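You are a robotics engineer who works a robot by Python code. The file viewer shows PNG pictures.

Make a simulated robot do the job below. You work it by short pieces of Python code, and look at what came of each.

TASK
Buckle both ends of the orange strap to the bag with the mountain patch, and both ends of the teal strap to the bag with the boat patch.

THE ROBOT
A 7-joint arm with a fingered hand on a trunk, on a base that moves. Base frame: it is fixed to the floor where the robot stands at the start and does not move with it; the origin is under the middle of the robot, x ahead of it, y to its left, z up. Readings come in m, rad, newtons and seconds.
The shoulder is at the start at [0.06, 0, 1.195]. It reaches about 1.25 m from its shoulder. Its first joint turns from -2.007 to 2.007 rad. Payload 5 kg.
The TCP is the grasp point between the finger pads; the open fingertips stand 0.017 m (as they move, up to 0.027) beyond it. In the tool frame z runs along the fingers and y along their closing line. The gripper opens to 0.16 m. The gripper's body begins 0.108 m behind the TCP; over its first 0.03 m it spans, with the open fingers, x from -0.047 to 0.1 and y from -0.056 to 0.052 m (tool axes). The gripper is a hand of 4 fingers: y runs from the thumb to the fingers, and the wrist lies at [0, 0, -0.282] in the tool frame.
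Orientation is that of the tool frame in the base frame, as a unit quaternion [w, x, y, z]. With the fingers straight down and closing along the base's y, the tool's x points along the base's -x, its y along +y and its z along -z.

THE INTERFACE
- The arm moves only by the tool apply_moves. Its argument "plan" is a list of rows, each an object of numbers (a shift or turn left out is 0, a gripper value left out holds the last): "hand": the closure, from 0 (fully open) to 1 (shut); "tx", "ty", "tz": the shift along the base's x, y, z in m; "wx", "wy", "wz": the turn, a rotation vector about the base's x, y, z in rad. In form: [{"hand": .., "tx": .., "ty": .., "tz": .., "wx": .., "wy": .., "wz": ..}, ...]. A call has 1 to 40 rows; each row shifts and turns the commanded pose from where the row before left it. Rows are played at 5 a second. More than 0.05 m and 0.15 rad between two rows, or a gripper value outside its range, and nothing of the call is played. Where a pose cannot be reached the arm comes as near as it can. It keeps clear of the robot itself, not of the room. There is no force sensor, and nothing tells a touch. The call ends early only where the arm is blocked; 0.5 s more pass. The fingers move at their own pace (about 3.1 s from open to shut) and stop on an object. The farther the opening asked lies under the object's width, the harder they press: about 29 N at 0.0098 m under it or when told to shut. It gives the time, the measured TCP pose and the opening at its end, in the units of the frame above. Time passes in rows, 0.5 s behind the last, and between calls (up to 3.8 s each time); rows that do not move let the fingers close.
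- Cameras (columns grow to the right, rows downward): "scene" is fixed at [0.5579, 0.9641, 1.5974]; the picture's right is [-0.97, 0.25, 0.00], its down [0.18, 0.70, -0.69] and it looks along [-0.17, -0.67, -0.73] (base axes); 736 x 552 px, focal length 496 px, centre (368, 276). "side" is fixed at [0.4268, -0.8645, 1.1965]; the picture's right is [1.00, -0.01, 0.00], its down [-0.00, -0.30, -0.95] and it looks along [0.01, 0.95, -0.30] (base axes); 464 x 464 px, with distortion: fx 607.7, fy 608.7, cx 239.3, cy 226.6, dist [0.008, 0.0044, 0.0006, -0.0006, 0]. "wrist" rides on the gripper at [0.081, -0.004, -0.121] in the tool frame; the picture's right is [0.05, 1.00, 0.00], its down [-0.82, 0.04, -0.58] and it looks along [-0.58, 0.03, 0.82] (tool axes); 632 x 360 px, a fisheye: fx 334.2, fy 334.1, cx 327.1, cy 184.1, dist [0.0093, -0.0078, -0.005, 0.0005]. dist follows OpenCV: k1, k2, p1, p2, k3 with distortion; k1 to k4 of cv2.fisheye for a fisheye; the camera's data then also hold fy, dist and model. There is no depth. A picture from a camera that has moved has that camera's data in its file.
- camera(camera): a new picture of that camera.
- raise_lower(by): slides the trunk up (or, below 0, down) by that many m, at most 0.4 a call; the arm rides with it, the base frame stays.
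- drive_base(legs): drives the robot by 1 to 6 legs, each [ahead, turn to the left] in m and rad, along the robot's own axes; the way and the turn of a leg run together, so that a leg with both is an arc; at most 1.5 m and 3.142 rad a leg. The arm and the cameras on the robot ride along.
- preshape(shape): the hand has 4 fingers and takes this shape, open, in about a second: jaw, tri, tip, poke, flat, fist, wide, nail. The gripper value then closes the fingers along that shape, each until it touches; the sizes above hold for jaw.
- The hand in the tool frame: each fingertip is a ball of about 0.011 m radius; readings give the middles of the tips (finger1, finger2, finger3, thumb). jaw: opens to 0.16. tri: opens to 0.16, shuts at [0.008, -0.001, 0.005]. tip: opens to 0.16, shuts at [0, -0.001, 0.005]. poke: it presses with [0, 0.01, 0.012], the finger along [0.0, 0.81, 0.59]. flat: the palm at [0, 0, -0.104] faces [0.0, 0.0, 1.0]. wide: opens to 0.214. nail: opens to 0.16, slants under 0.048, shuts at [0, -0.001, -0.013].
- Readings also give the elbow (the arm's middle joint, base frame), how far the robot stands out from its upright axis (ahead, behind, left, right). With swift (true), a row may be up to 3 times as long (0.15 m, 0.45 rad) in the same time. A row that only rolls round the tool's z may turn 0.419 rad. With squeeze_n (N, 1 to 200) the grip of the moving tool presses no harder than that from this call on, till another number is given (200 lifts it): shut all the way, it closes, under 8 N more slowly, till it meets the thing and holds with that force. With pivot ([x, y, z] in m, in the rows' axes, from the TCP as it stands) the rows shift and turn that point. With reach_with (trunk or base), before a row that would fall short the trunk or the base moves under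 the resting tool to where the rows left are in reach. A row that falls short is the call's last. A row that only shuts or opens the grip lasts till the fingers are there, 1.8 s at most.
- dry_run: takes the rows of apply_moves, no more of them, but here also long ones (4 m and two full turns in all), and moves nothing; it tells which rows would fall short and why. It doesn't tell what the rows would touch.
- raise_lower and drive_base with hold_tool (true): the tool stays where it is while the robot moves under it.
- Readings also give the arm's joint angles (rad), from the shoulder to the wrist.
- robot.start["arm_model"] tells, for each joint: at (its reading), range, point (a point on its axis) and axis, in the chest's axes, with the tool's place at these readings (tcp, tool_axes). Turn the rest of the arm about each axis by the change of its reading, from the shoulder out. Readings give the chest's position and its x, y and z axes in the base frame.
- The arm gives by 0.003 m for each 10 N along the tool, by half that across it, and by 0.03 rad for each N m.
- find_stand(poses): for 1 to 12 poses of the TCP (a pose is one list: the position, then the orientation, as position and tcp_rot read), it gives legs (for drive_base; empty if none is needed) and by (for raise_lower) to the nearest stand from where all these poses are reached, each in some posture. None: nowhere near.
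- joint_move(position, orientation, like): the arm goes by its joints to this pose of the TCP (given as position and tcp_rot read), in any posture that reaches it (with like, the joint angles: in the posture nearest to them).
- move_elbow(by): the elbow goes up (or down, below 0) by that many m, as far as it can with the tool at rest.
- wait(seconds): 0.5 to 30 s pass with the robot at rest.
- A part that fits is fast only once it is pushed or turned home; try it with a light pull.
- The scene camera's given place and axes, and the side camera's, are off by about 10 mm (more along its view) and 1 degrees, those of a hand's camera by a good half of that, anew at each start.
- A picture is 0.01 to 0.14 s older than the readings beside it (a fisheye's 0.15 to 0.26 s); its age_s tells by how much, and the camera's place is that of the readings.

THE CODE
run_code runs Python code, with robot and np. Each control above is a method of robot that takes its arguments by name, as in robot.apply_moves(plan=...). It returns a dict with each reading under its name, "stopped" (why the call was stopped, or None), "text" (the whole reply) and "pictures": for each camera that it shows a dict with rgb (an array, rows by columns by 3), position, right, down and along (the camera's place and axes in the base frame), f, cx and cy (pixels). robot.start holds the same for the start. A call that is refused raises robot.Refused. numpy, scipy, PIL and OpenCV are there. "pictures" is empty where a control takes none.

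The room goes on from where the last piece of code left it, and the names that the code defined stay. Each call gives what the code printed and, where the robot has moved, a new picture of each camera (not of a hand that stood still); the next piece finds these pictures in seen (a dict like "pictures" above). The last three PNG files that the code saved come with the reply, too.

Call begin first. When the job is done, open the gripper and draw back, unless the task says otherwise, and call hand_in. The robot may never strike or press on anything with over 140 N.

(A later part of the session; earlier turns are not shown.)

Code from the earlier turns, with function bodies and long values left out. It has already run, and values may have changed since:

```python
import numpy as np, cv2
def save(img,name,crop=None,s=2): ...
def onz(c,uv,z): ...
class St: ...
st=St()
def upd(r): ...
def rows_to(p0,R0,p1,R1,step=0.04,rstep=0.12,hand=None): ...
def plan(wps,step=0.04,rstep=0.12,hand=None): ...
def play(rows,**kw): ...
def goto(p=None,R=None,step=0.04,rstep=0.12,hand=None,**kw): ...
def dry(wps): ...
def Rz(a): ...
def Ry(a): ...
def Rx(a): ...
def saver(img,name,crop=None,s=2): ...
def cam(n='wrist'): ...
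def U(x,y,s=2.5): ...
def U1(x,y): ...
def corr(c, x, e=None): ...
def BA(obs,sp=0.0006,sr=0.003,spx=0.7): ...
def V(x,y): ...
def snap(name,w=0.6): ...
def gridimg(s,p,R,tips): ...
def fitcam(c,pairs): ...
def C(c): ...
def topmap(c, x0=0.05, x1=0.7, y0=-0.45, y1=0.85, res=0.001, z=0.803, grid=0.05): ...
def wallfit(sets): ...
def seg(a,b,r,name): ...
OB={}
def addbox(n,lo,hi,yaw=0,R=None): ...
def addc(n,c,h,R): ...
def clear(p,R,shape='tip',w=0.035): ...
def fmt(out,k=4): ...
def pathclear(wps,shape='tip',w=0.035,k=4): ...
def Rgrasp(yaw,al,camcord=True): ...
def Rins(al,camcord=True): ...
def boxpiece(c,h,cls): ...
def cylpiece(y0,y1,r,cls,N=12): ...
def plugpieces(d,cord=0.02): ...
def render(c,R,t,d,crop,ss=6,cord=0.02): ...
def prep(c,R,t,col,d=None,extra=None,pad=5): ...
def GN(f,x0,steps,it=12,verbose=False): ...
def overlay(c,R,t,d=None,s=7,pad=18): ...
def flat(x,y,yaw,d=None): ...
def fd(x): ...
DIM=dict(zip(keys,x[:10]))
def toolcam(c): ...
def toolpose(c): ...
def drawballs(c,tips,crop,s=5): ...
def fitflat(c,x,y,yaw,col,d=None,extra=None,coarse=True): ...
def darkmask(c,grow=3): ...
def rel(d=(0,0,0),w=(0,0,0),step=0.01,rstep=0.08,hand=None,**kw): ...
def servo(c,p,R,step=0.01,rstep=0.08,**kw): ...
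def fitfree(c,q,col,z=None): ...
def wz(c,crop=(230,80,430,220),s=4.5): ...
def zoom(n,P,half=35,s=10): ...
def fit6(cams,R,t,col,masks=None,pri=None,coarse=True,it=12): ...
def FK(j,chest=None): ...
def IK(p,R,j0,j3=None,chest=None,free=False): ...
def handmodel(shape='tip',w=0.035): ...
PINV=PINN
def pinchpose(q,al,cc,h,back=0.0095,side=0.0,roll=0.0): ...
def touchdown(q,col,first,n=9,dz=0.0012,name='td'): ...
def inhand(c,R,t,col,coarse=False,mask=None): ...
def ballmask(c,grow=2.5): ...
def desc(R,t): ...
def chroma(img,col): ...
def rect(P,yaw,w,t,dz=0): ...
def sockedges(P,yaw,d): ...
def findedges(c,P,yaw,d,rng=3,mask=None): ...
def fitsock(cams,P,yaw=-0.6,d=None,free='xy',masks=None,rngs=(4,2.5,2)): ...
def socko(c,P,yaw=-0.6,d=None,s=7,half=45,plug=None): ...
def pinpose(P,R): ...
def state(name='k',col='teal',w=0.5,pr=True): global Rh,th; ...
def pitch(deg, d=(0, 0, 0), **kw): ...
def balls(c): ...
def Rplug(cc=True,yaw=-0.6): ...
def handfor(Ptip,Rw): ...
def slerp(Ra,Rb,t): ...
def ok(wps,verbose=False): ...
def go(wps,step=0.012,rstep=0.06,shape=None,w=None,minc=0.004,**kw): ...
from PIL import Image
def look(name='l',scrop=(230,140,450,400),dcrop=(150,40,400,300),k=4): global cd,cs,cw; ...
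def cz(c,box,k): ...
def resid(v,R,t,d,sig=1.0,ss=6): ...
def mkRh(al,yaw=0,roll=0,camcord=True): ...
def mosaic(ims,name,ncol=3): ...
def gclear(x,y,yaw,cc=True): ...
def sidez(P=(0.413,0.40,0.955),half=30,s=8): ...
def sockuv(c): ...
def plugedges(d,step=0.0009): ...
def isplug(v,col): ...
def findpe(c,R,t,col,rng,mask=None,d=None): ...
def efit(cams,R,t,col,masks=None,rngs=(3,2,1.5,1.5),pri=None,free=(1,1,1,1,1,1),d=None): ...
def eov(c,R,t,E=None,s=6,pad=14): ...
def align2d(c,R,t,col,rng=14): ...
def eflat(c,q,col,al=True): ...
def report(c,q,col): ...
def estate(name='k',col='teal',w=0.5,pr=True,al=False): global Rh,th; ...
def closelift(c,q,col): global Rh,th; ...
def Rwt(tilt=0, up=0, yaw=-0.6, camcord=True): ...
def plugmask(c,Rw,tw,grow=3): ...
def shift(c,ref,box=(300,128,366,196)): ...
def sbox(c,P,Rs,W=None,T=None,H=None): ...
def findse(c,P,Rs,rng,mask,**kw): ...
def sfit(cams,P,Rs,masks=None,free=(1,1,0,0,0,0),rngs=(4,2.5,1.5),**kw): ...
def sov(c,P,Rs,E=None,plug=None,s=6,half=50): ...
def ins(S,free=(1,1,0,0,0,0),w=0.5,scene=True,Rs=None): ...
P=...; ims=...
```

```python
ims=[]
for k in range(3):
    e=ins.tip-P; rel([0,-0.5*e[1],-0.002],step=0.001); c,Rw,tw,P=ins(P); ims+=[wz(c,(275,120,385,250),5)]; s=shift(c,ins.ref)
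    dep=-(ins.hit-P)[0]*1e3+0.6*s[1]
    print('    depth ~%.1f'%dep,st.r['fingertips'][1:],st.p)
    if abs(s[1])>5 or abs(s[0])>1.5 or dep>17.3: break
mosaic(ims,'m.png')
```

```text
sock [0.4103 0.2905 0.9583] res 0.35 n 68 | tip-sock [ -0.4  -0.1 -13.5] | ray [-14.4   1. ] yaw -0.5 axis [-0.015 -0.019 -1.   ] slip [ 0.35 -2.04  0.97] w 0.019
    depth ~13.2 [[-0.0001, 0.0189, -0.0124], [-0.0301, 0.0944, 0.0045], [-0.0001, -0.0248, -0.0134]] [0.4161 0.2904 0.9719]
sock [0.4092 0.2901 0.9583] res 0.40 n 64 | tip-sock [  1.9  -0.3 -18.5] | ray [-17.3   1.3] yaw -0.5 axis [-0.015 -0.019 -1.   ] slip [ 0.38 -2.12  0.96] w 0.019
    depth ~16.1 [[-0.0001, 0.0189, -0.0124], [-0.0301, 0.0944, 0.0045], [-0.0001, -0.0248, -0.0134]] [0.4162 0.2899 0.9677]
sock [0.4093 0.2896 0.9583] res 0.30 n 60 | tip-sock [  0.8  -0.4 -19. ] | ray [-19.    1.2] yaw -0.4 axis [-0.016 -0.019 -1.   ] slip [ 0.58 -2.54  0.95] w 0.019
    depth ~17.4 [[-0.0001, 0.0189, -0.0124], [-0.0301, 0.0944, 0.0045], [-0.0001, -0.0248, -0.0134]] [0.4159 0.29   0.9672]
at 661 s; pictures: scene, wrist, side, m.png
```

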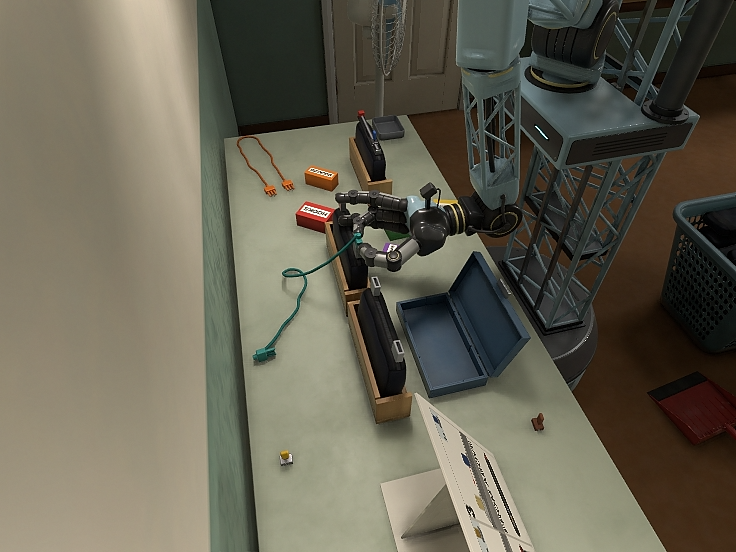

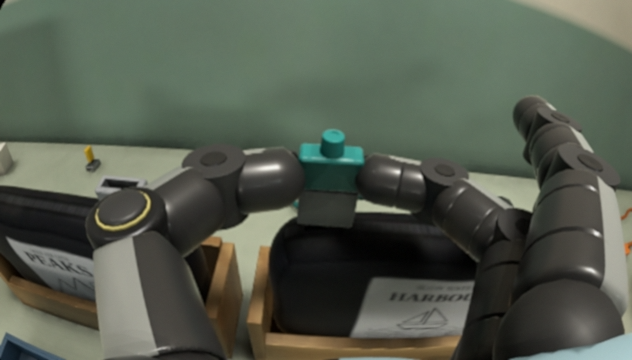

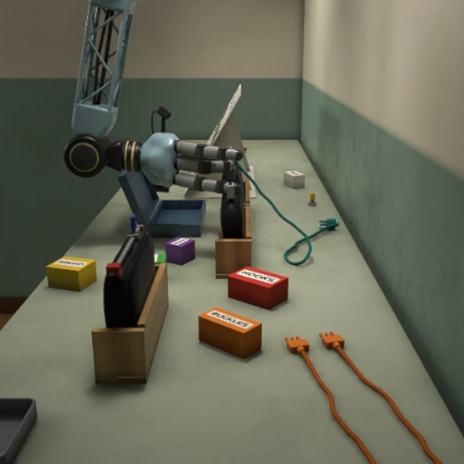

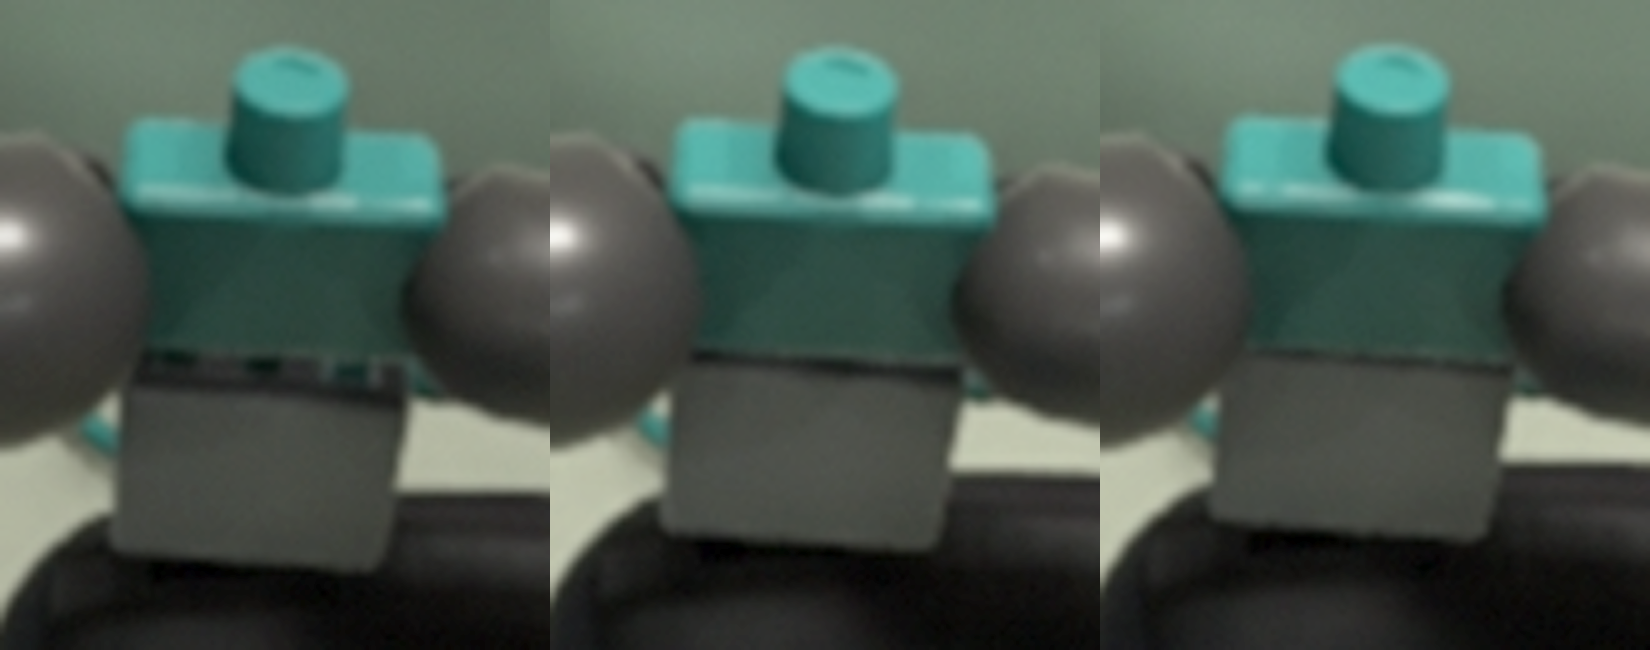

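```python
ims=[wz(c,(285,165,375,240),7)]
for k in range(2):
    rel([0,0,-0.0015],step=0.001); c,Rw,tw,P=ins(P); ims+=[wz(c,(285,165,375,240),7)]; s=shift(c,ins.ref)
    dep=-(ins.hit-P)[0]*1e3+0.6*s[1]
    print('    depth ~%.1f'%dep,st.r['fingertips'][1:],st.p)
    if abs(s[1])>5 or abs(s[0])>1.5: break
mosaic(ims,'m.png')
```

```text
sock [0.4098 0.2896 0.9583] res 0.35 n 60 | tip-sock [  0.8  -0.5 -19.3] | ray [-19.3   1.1] yaw -0.4 axis [-0.016 -0.019 -1.   ] slip [ 0.68 -2.99  0.95] w 0.019
    depth ~17.5 [[-0.0001, 0.0189, -0.0124], [-0.0301, 0.0944, 0.0045], [0.0, -0.0241, -0.0148]] [0.4164 0.2898 0.9669]
sock [0.4106 0.2901 0.9583] res 0.36 n 58 | tip-sock [ -0.9  -0.7 -19.7] | ray [-21.5   1. ] yaw -0.3 axis [-0.015 -0.024 -1.   ] slip [ 1.3  -6.13  0.95] w 0.019
    depth ~17.8 [[-0.0001, 0.0189, -0.0124], [-0.0301, 0.0944, 0.0045], [0.0, -0.0241, -0.0148]] [0.4154 0.2896 0.966 ]
at 664 s; pictures: scene, wrist, side, m.png
```

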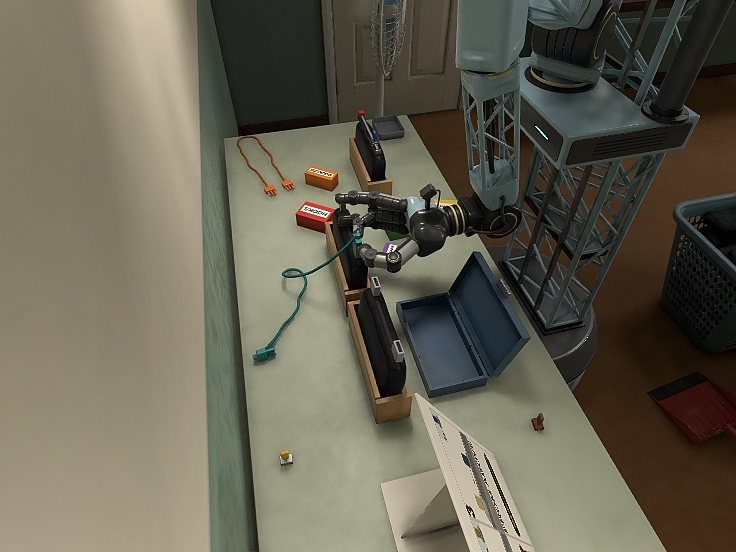

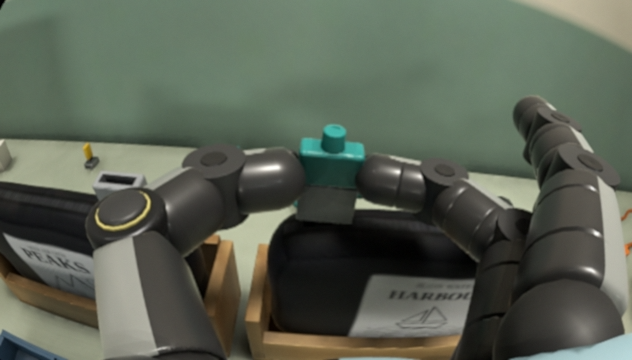

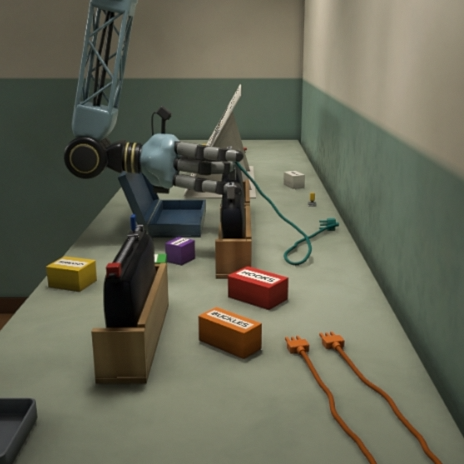

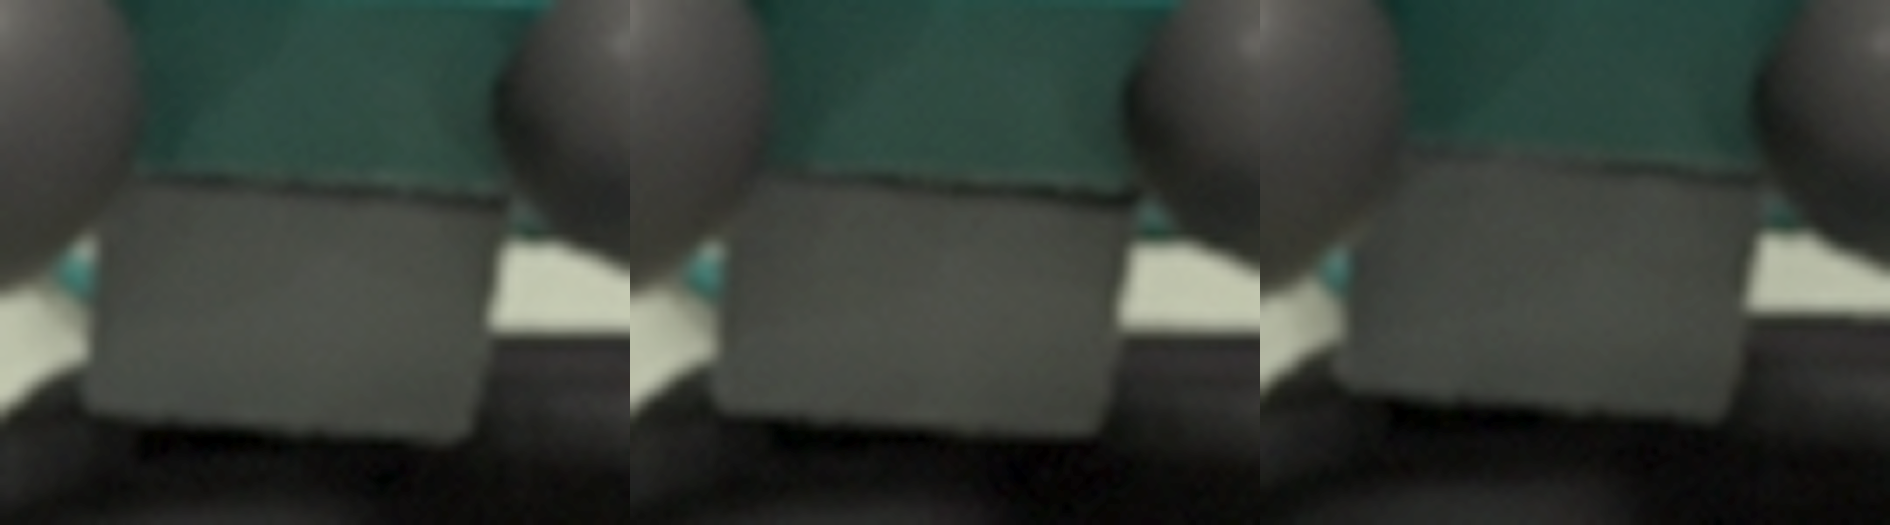

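```python
ims=[]
for dz in (0.004,0.003,0.003):
    rel([0,0,dz],step=0.001); c=snap('i',0.5); ims+=[wz(c,(275,110,385,250),5)]; print(st.p,shift(c,ins.ref))
mosaic(ims,'m.png')
rel([0,0,-0.006],step=0.001); c=snap('i',0.5); print(st.p,shift(c,ins.ref))
```

```text
[0.416  0.2895 0.9642] [ 0.94 -7.54  0.94]
[0.4157 0.2904 0.9663] [ 0.82 -7.58  0.94]
[0.4151 0.2905 0.9696] [ 0.86 -7.54  0.94]
[0.4162 0.2901 0.9649] [ 0.69 -7.78  0.94]
at 670 s; pictures: scene, wrist, side, m.png
```

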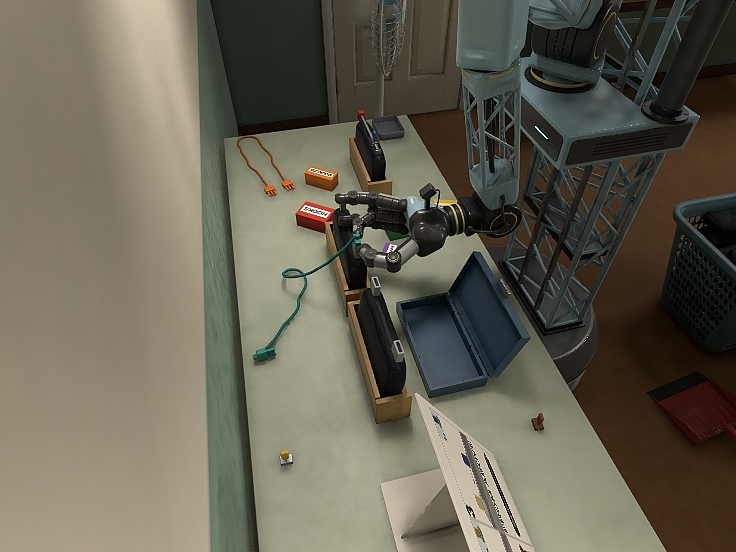

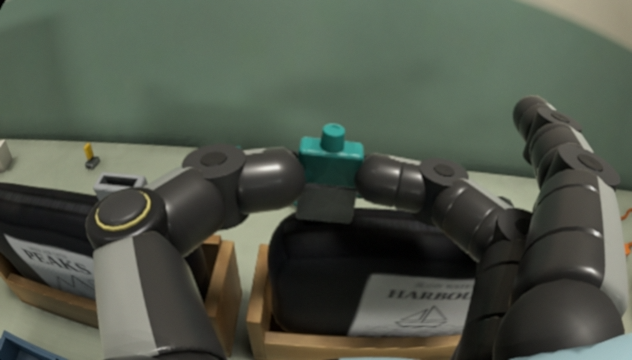

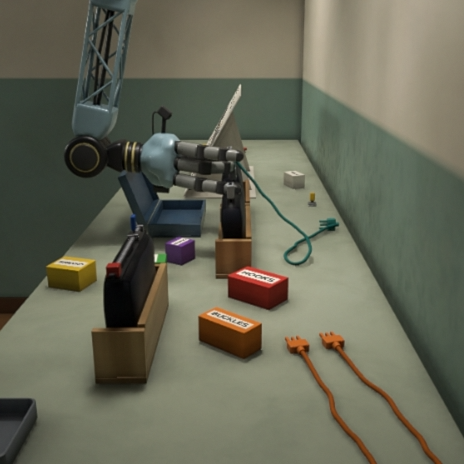

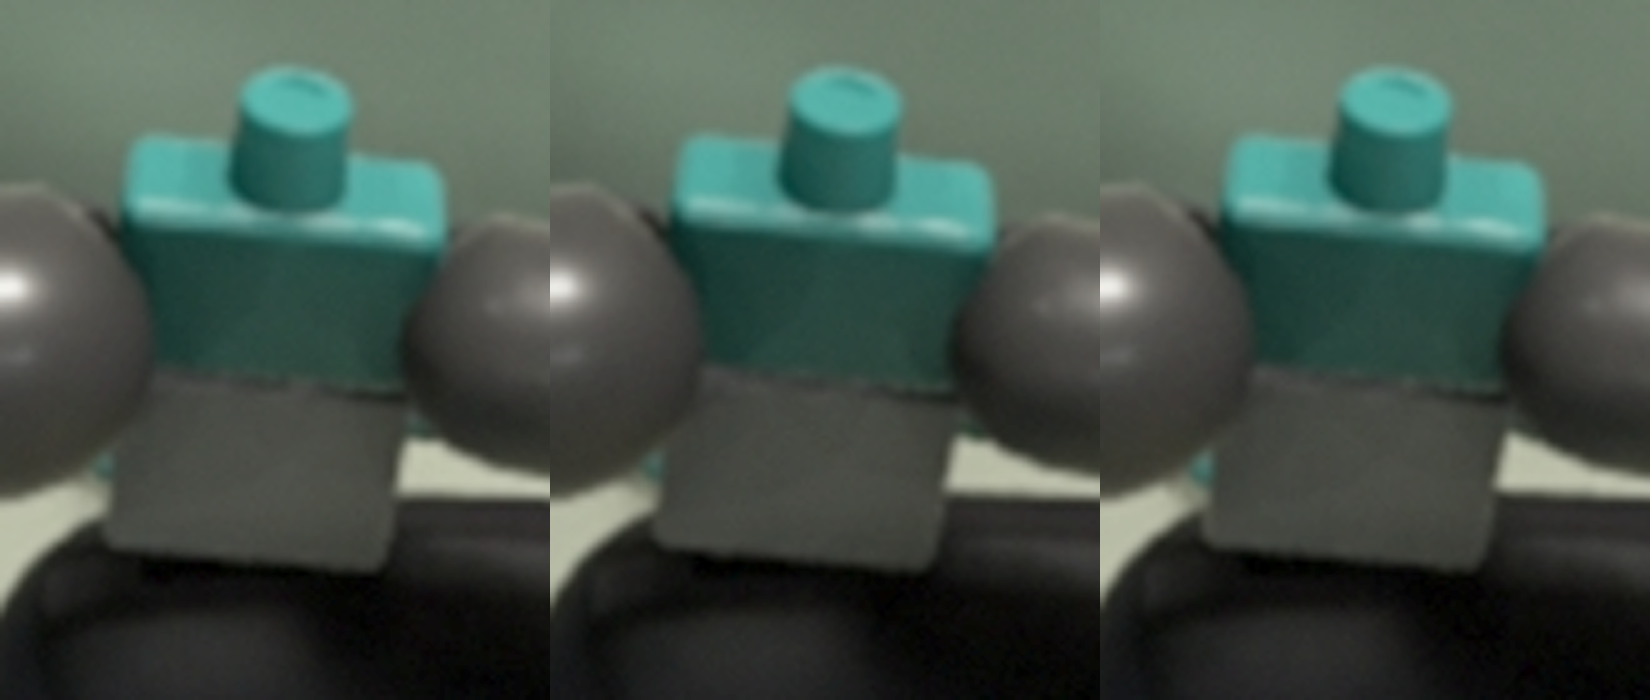

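```python
upd(robot.apply_moves(plan=[{'hand':0.76,'tx':-0.0002},{'tx':-0.001},{'tx':-0.005},{'tx':-0.008},{'tx':-0.008,'tz':0.002},{'tx':-0.008,'tz':0.004},{'tx':-0.005,'tz':0.006}]))
c=snap('r',0.8); print(st.p,st.r['fingertips'])
look(scrop=(240,170,450,400),k=4,dcrop=(150,90,380,300)); save(c,'w.png',crop=(200,60,632,300),s=4)
```

```text
[0.3805 0.2908 0.9762] [[0.0299, 0.1176, -0.0082], [-0.0001, 0.03, -0.0126], [-0.0297, 0.1245, -0.0137], [0.0008, -0.0317, -0.0141]]
at 674 s; pictures: scene, wrist, side, l.png, w.png
```

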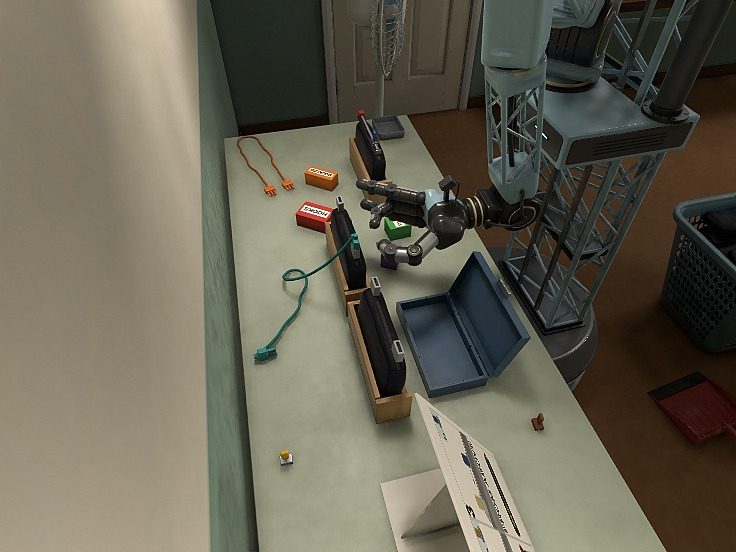

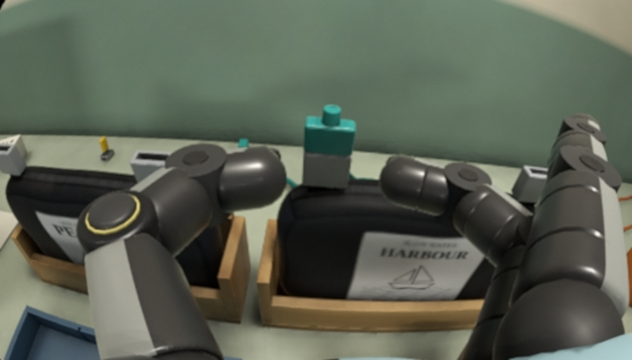

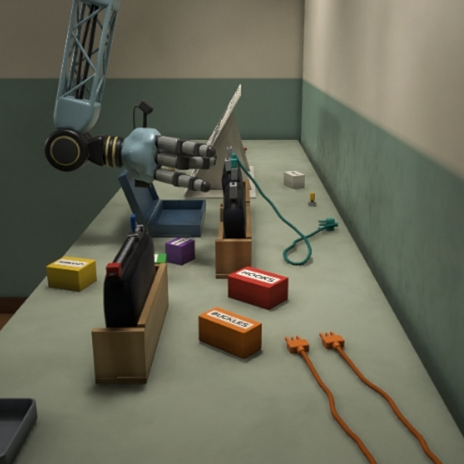

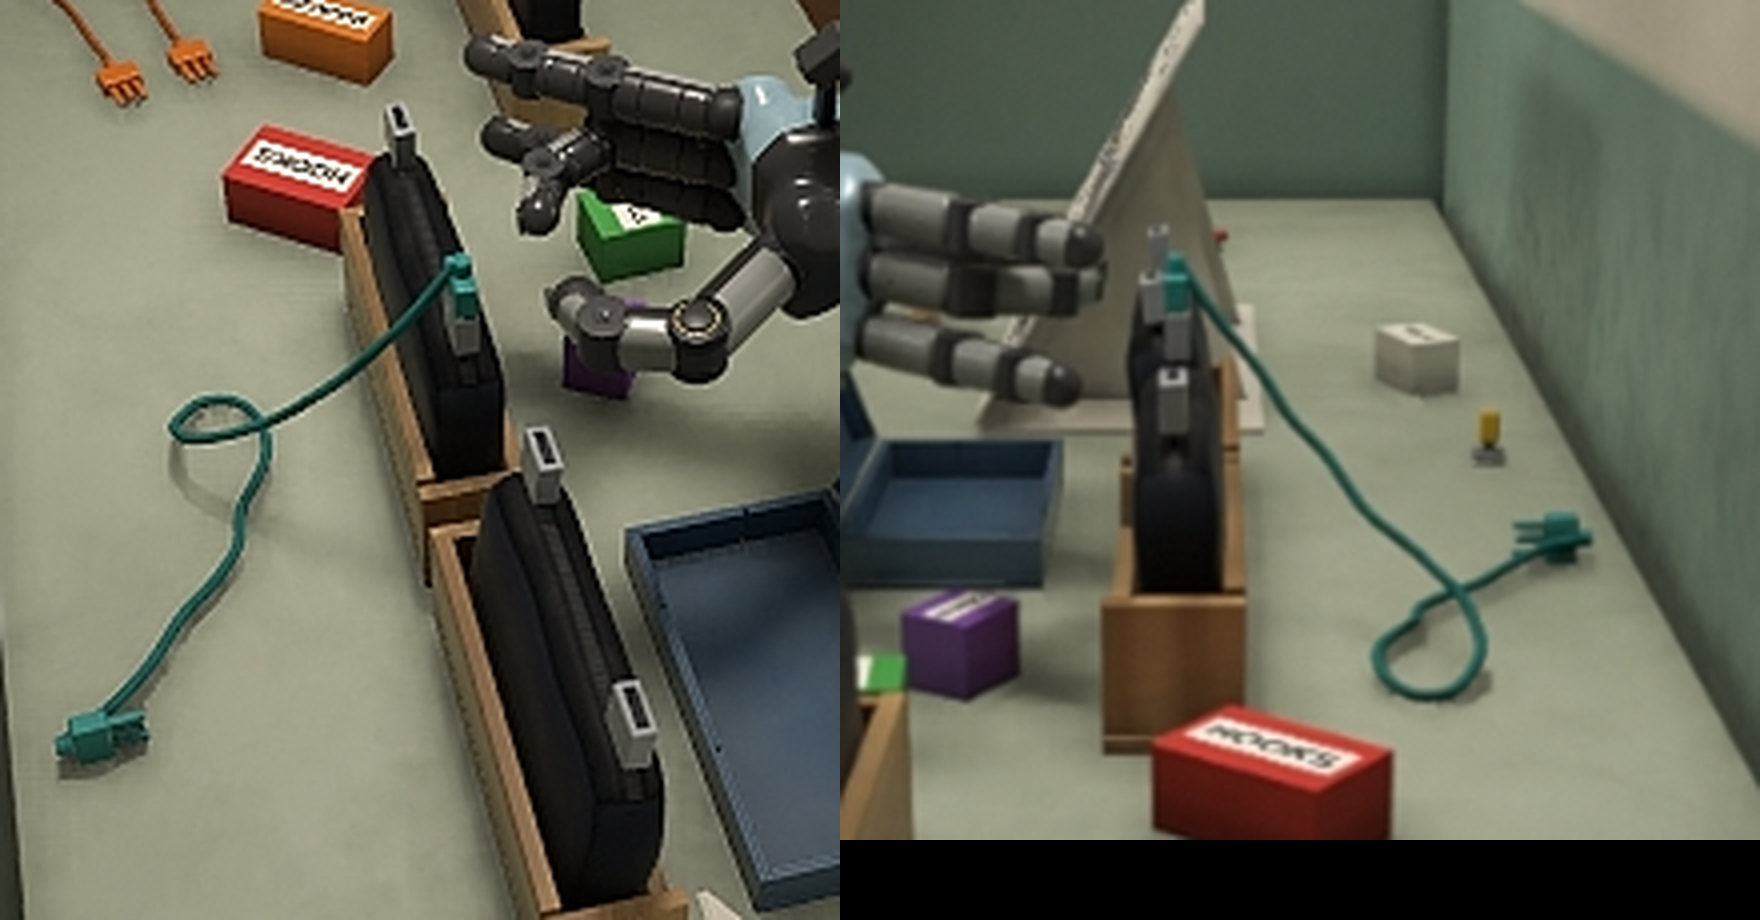

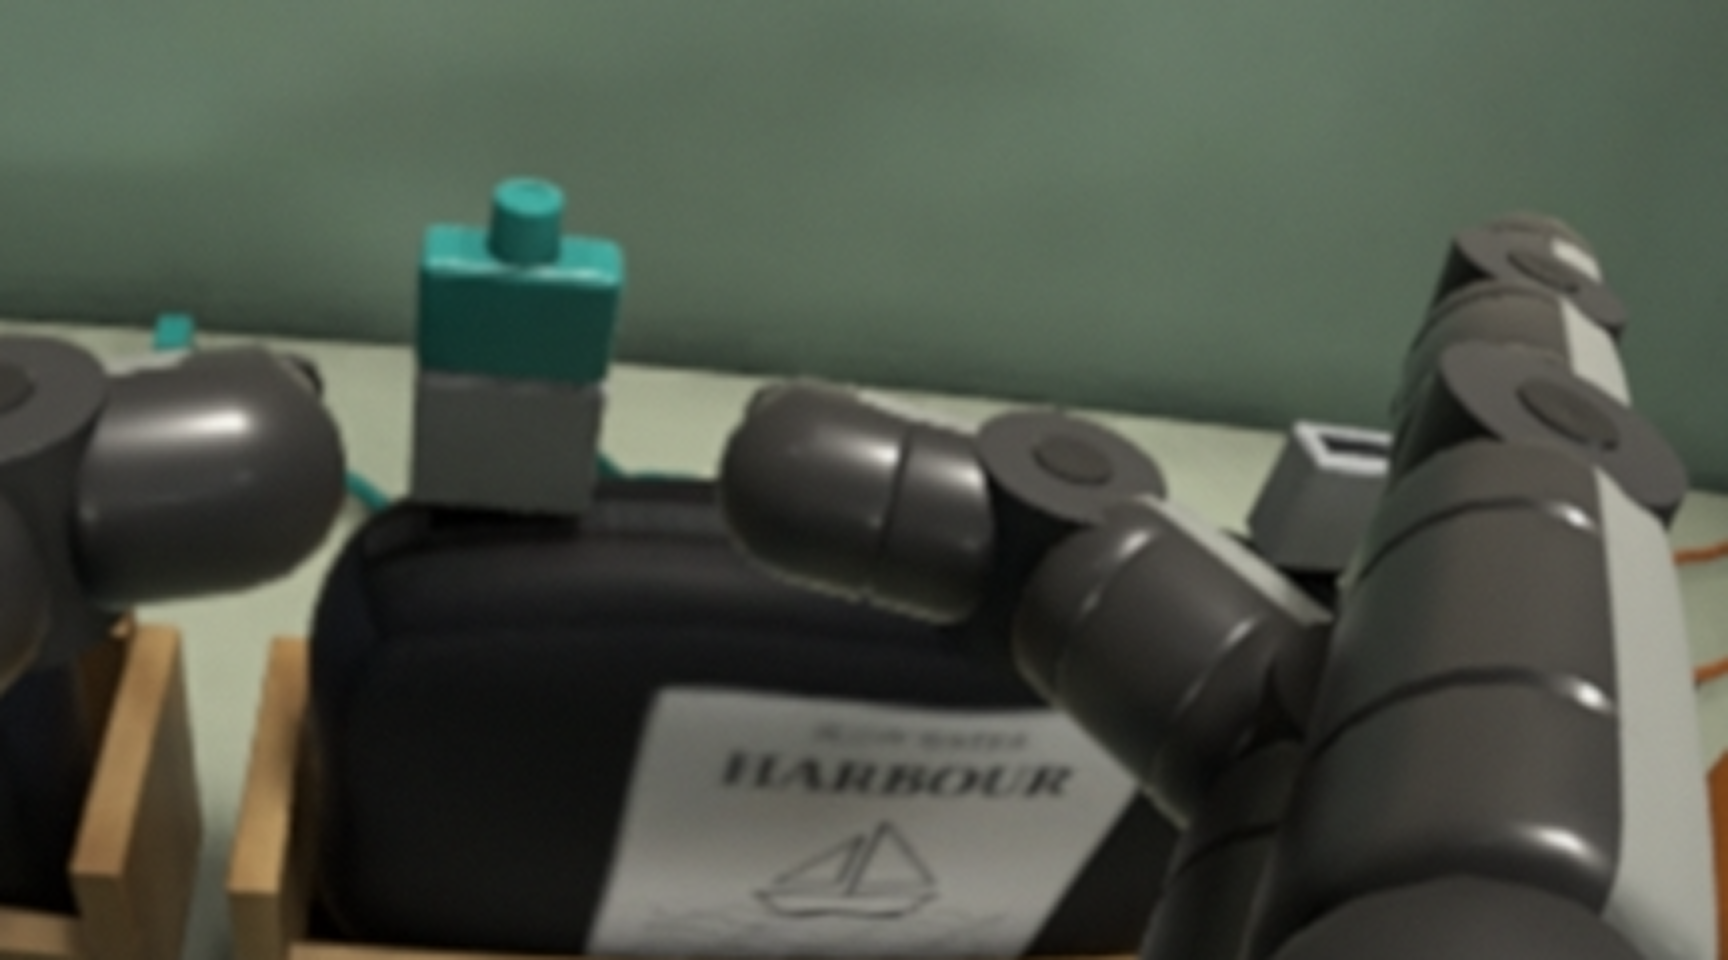

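```python
Rb=OB['S2'][2]
OB['S2']=(np.array([0.4135,0.2902,0.958]),np.array([0.006,0.0132,0.028]),Rb)
OB['S3']=(np.array([0.401,0.391,0.9451]),np.array([0.007,0.0132,0.014]),Rb); OB['S4']=(np.array([0.402,0.5367,0.9444]),np.array([0.007,0.0132,0.014]),Rb)
OB['bagM']=(np.array([0.408,0.464,0.865]),np.array([0.024,0.104,0.065]),Rb)
print([(j['range']) for j in robot.start['arm_model']['joints']] if isinstance(robot.start['arm_model'],dict) and 'joints' in robot.start['arm_model'] else robot.start['arm_model'])
R=st.R.copy()
wps=[(np.array([0.385,0.29,1.09]),R),(np.array([0.50,0.32,1.11]),Rz(-25)@Rins(25)),(np.array([0.54,0.35,1.10]),Rz(-55)@Rins(60)),(np.array([0.55,0.38,1.07]),Rgrasp(95,2)),(np.array([0.56,0.39,1.03]),Rgrasp(10,10)),(np.array([0.615,0.39,0.875]),Rgrasp(10,18))]
print(ok(wps,True)); pathclear(wps,'nail',0.04)
go(wps,step=0.02,rstep=0.1)
c=snap('t2a',0.8); save(c,'w.png',crop=(200,40,460,240),s=6)
```

```text
{'at': [0.65851, 0.34784, 0.33336, 1.9443, -0.14661, 0.87232, -1.82003], 'range': [[-1.95477, 1.95477], [-0.31416, 2.70526], [-2.56563, 2.56563], [0.03491, 2.56563], [-2.86234, 2.86234], [-2.00713, 2.00713], [-3.00197, 3.00197]], 'point': [[0.0599, 0.0, -0.0999], [0.0599, 0.0, 0.0001], [0.1003, -0.0312, 0.1409], [0.2335, -0.1164, 0.4555], [0.368, -0.1572, 0.3934], [0.6005, -0.2165, 0.192], [0.6005, -0.2165, 0.122]], 'axis': [[0.0001, 0.0, -1.0], [0.612, 0.7909, 0.0], [0.2695, -0.2086, 0.9401], [0.3351, 0.9356, 0.1115], [0.7422, -0.1892, -0.6429], [0.2467, 0.9691, -0.0004], [0.0, -0.0004, -1.0]], 'slides': [False, False, False, False, False, False, False], 'tcp': [0.6005, -0.2166, -0.0898], 'tool_axes': [[-1.0, 0.0, 0.0], [0.0, 1.0, -0.0004], [0.0, -0.0004, -1.0]]}
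every row is in reach
True
 leg 0 bagB 0.023(sparetip), lid 0.027(palm), S1 0.029(sparetip), S2 0.030(fingertip)
 leg 1 S2 0.099(thumbtip), S1 0.102(sparetip), lid 0.120(palm), S3 0.122(thumb)
 leg 2 wall 0.074(thumb), S2 0.091(sparetip), S1 0.132(sparetip), S3 0.144(sparetip)
 leg 3 wall 0.035(thumb), S2 0.093(sparetip), S3 0.115(sparetip), bagB 0.143(sparetip)
 leg 4 wall 0.035(thumb), S2 0.093(sparetip), S3 0.095(sparetip), S4 0.104(sparetip)
 leg 5 wall 0.035(palm), bagM 0.055(cam), bagB 0.066(cam), S3 0.067(cam)
at 687 s; pictures: scene, wrist, side, w.png
```

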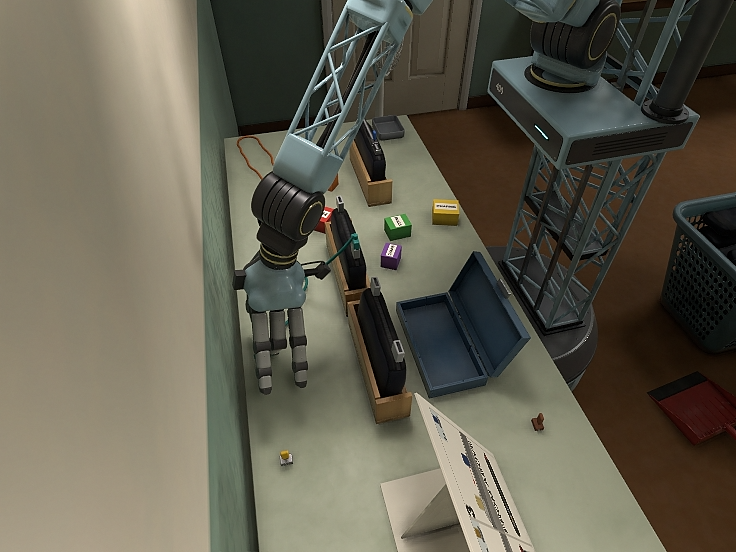

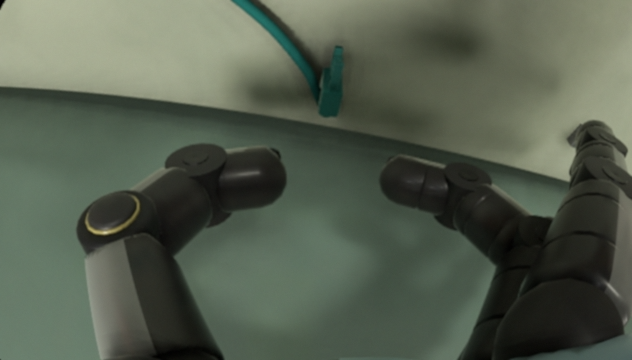

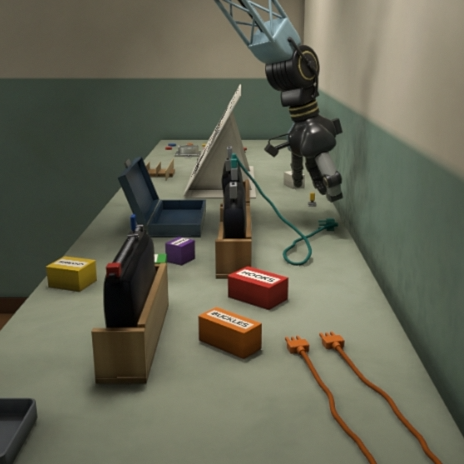

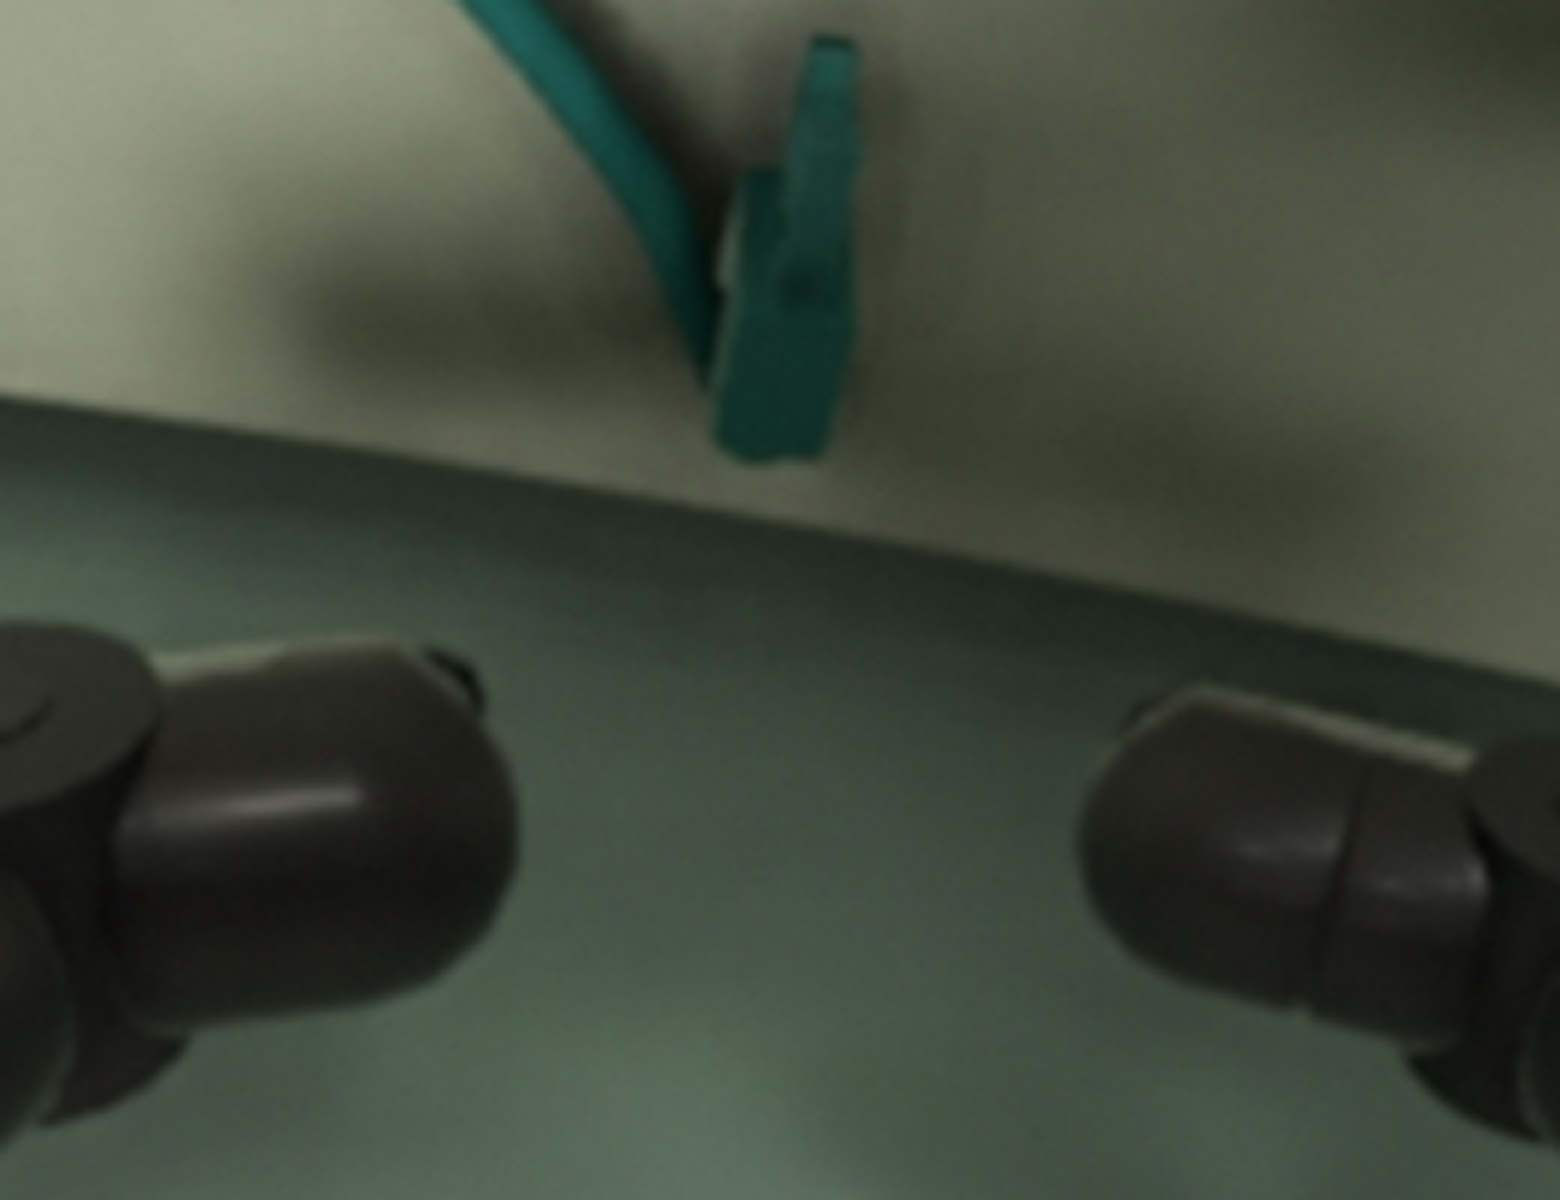

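```python
def edge(x,y,yaw):
    a=np.array([np.cos(np.radians(yaw)),np.sin(np.radians(yaw)),0]); u=np.array([0,0,1.]); return np.c_[u,a,np.cross(u,a)],np.array([x,y,0.8+DIM['W']/2])
def eedge(c,q,col,al=True):
    cc=C(c); R_,t_=edge(*q)
    if al:
        t2,sc_=align2d(cc,R_,t_,col,rng=20); o=cc['position']; t_=o+(t2-o)*(t_[2]-o[2])/(t2[2]-o[2])
    R2,t2,rms,n=efit([cc],R_,t_,col,[ballmask(c,1.5)],free=(0,1,1,1,0,0)); a=R2[:,1]
    return np.array([t2[0],t2[1],np.degrees(np.arctan2(a[1],a[0]))]),rms,n
A=onz(C(c),(338.5,48),0.8225); B=onz(C(c),(329,115),0.826); print(A,B)
a=(A-B)[:2]; yw=np.degrees(np.arctan2(a[1],a[0])); f=B[:2]+a/np.linalg.norm(a)*0.017
q,rms,n=eedge(c,(f[0],f[1],yw),'teal'); print(q,rms,n); Image.fromarray(eov(C(c),*edge(*q),efit.E[0],s=8)).save('o.png')
a=edge(*q)[0][:,1]; Pp=np.array([q[0],q[1],0.8245])-0.007*a
hy=(q[2]+180+180)%360-180
for al in (8,12,16):
    p,R=pinpose(Pp,Rgrasp(hy,al)); print(al,p,fmt(clear(p,R,'nail',0.036)))
for hy2 in (-160,-165,-170):
  for al in (0,-8,-15):
    p,R=pinpose([0.565,0.44,0.8245],Rgrasp(hy2,al)); print(hy2,al,fmt(clear(p,R,'nail',0.036)))
print(st.r["joints allow a turn about the tool's z of"],st.r['joint angles'])
```

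```text
[0.5869 0.3857 0.8225] [0.6291 0.3906 0.826 ]
[   0.6134    0.3893 -176.3062] 0.46507145298715247 116
8 [0.6235 0.3904 0.813 ] wall 0.002(palm), table 0.012(sparetip), slider 0.066(sparetip), bagM 0.068(cam)
12 [0.6242 0.3904 0.8133] table 0.010(sparetip), wall 0.011(palm), standM 0.060(cam), bagM 0.061(cam)
16 [0.625  0.3905 0.8136] table 0.008(sparetip), wall 0.020(palm), standM 0.050(cam), bagM 0.054(cam)
-160 0 wall 0.010(cam), table 0.016(sparetip), bagM 0.069(palm), standM 0.076(thumb)
-160 -8 table 0.011(sparetip), wall 0.026(cam), bagM 0.053(palm), standM 0.064(palm)
-160 -15 table 0.007(sparetip), wall 0.029(sparetip), bagM 0.041(palm), standM 0.051(palm)
-165 0 wall 0.007(cam), table 0.016(sparetip), bagM 0.068(palm), standM 0.080(palm)
-165 -8 table 0.011(sparetip), wall 0.023(cam), bagM 0.052(palm), standM 0.064(palm)
-165 -15 table 0.007(sparetip), wall 0.039(cam), bagM 0.039(palm), standM 0.049(palm)
-170 0 wall 0.005(cam), table 0.016(sparetip), bagM 0.067(palm), standM 0.080(palm)
-170 -8 table 0.011(sparetip), wall 0.022(cam), bagM 0.050(palm), standM 0.063(palm)
-170 -15 table 0.007(sparetip), bagM 0.037(palm), wall 0.037(cam), standM 0.048(palm)
Traceback (most recent call last):
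  File "code123", line 19, in <module>
    print(st.r["joints allow a turn about the tool's z of"],st.r['joint angles'])
          ~~~~^^^^^^^^^^^^^^^^^^^^^^^^^^^^^^^^^^^^^^^^^^^^^
KeyError: "joints allow a turn about the tool's z of"
at 687 s; pictures: o.png
```

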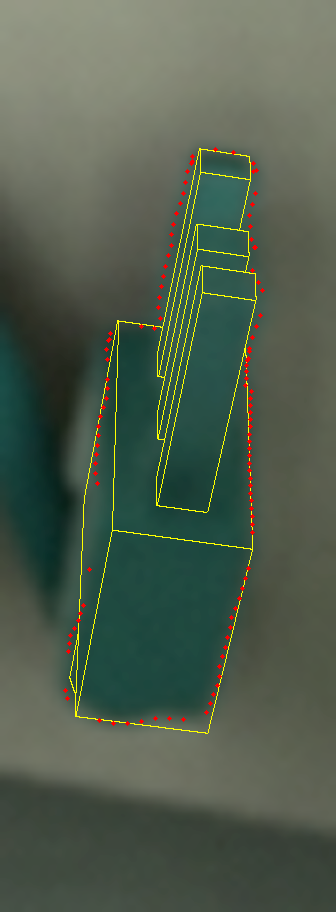

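```python
hy=q[2]+180; hy=(hy+180)%360-180
def epose(q,h,al=14): 
    a=edge(*q)[0][:,1]; return pinpose(np.array([q[0],q[1],0.8243+h])-0.0075*a,Rgrasp((q[2]+360)%360-180,al)@Rx(-2))
p,R=epose(q,0.02); servo(c,p,R,step=0.006); c=snap('t2a',0.5); q,rms,n=eedge(c,q,'teal'); print(q,rms,n)
p,R=epose(q,0.0); servo(c,p,R,step=0.004); c=snap('t2a',0.5); q,rms,n=eedge(c,q,'teal'); print(q,rms,n,toolpose(c)[0]+toolpose(c)[1]@PINV)
ims=[wz(c,(250,100,410,240),4)]
upd(robot.apply_moves(plan=[{'hand':1.0},{},{},{}],squeeze_n=5)); c=snap('g',0.5); ims.append(wz(c,(250,100,410,240),4)); print(st.r['gripper_width'])
rel((0,0,0.012),step=0.004)
upd(robot.apply_moves(plan=[{},{},{}],squeeze_n=15)); c=snap('g',0.5); ims.append(wz(c,(250,100,410,240),4)); print(st.r['gripper_width'],st.r['fingertips'])
mosaic(ims,'m.png')
```

```text
[   0.6132    0.3883 -176.1725] 0.446672765058971 97
[   0.6122    0.3888 -176.2812] 0.49544151788123225 99 [0.6199 0.3896 0.8238]
0.0073
0.0044 [[0.0307, 0.0947, 0.0042], [-0.0006, 0.0114, -0.0114], [-0.0293, 0.0951, 0.0052], [-0.0004, -0.018, -0.0125]]
at 697 s; pictures: scene, wrist, side, m.png
```

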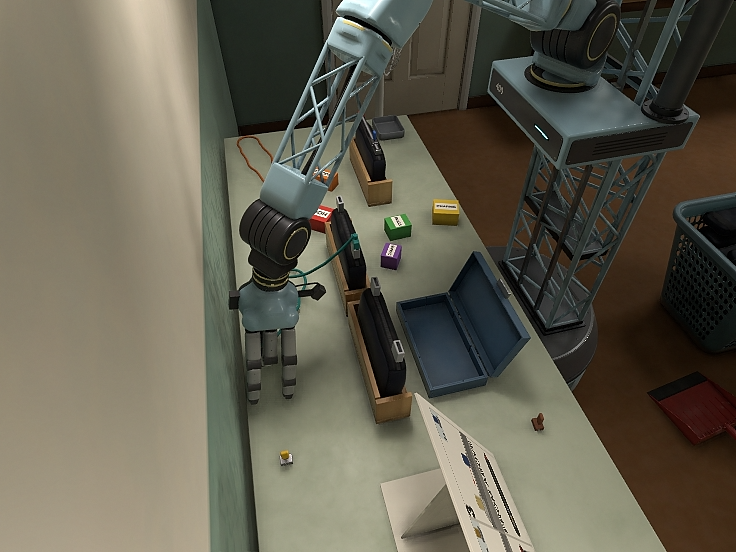

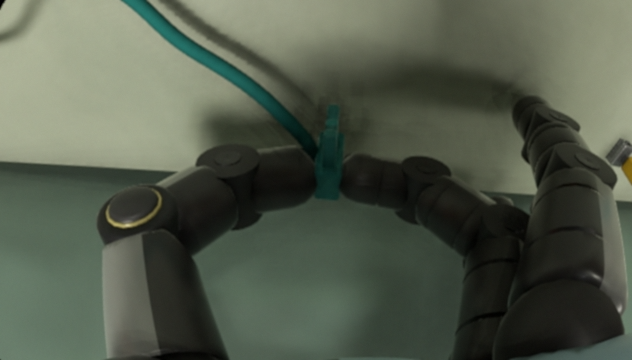

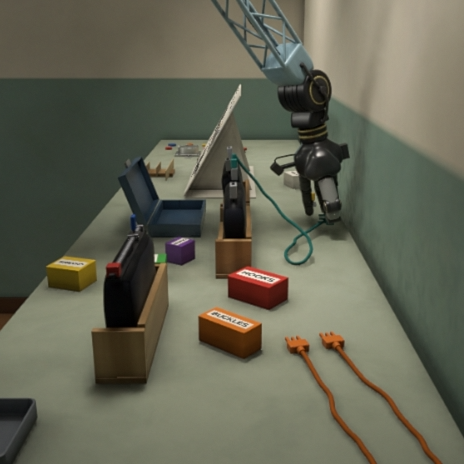

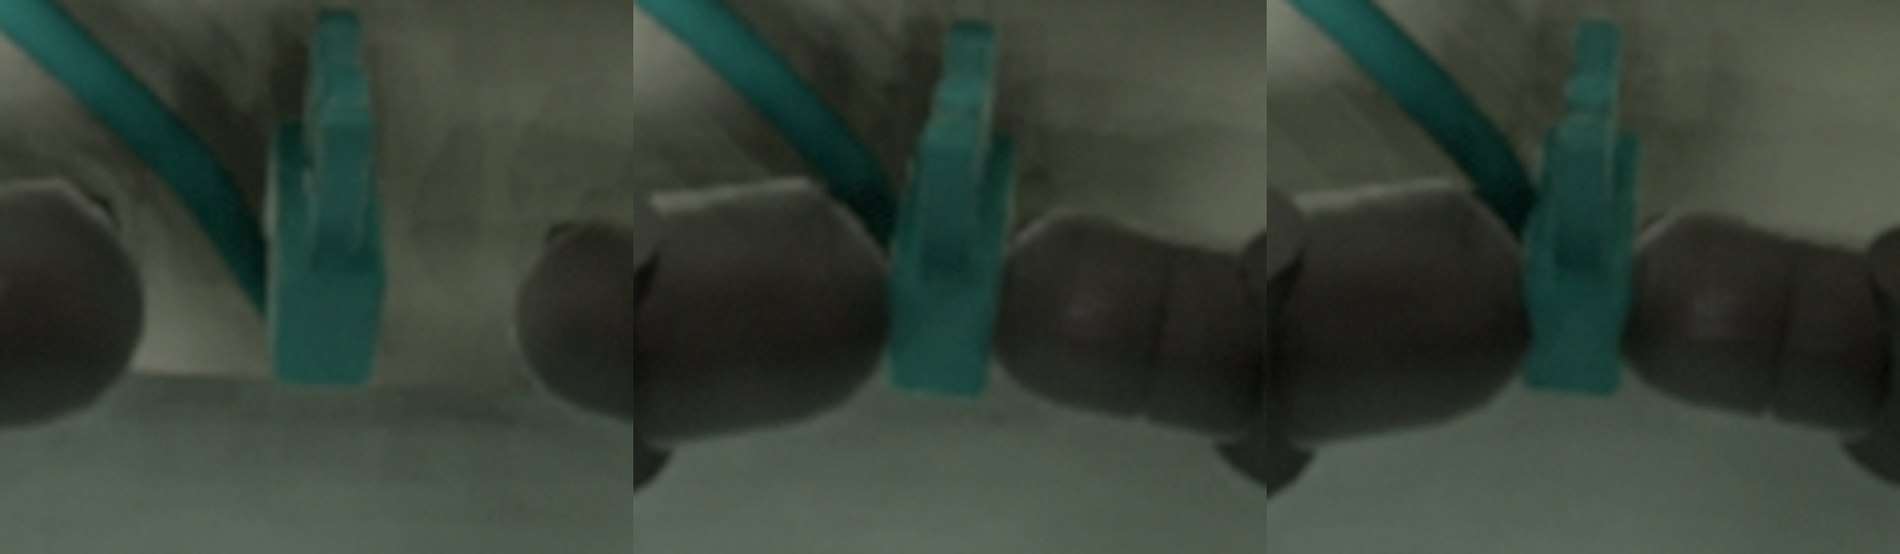

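```python
def P_(P,R): return pinpose(P,R)
Rf=Rgrasp(-163,-6)@Rx(-26)
wps=[P_([0.59,0.40,0.87],Rgrasp(4,10)),P_([0.545,0.42,0.96],Rgrasp(0,3)),P_([0.525,0.42,0.97],Rgrasp(-45,0)),P_([0.52,0.42,0.97],Rgrasp(-90,0)),P_([0.525,0.42,0.97],Rgrasp(-135,0)),P_([0.545,0.43,0.96],Rgrasp(-163,-4)),P_([0.565,0.44,0.90],Rf),P_([0.567,0.44,0.845],Rf)]
print(ok(wps,True)); pathclear(wps,'nail',0.008); print(fmt(clear(*P_([0.567,0.44,0.826],Rf),'nail',0.07)))
```

```text
every row is in reach
True
 leg 0 table 0.009(sparein), wall 0.016(palm), bagM 0.046(cam), S3 0.058(cam)
 leg 1 wall 0.037(palm), table 0.041(sparein), bagM 0.047(cam), S3 0.057(cam)
 leg 2 wall 0.029(sparetip), bagM 0.065(thumb), S3 0.073(thumb), S2 0.079(thumb)
 leg 3 wall 0.013(sparetip), bagM 0.050(thumb), S3 0.054(thumb), S2 0.079(thumb)
 leg 4 wall 0.014(sparetip), bagM 0.050(thumb), S3 0.054(thumb), S4 0.089(thumb)
 leg 5 wall 0.029(sparetip), bagM 0.063(thumb), S3 0.084(thumb), S4 0.089(thumb)
 leg 6 wall 0.034(cam), bagM 0.068(palm), table 0.072(thumb), S4 0.079(palm)
 leg 7 table 0.017(thumb), wall 0.032(cam), bagM 0.045(palm), standM 0.059(palm)
table -0.007(thumb), wall 0.032(cam), bagM 0.043(palm), standM 0.047(palm)
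at 697 s; pictures: scene, wrist, side
```

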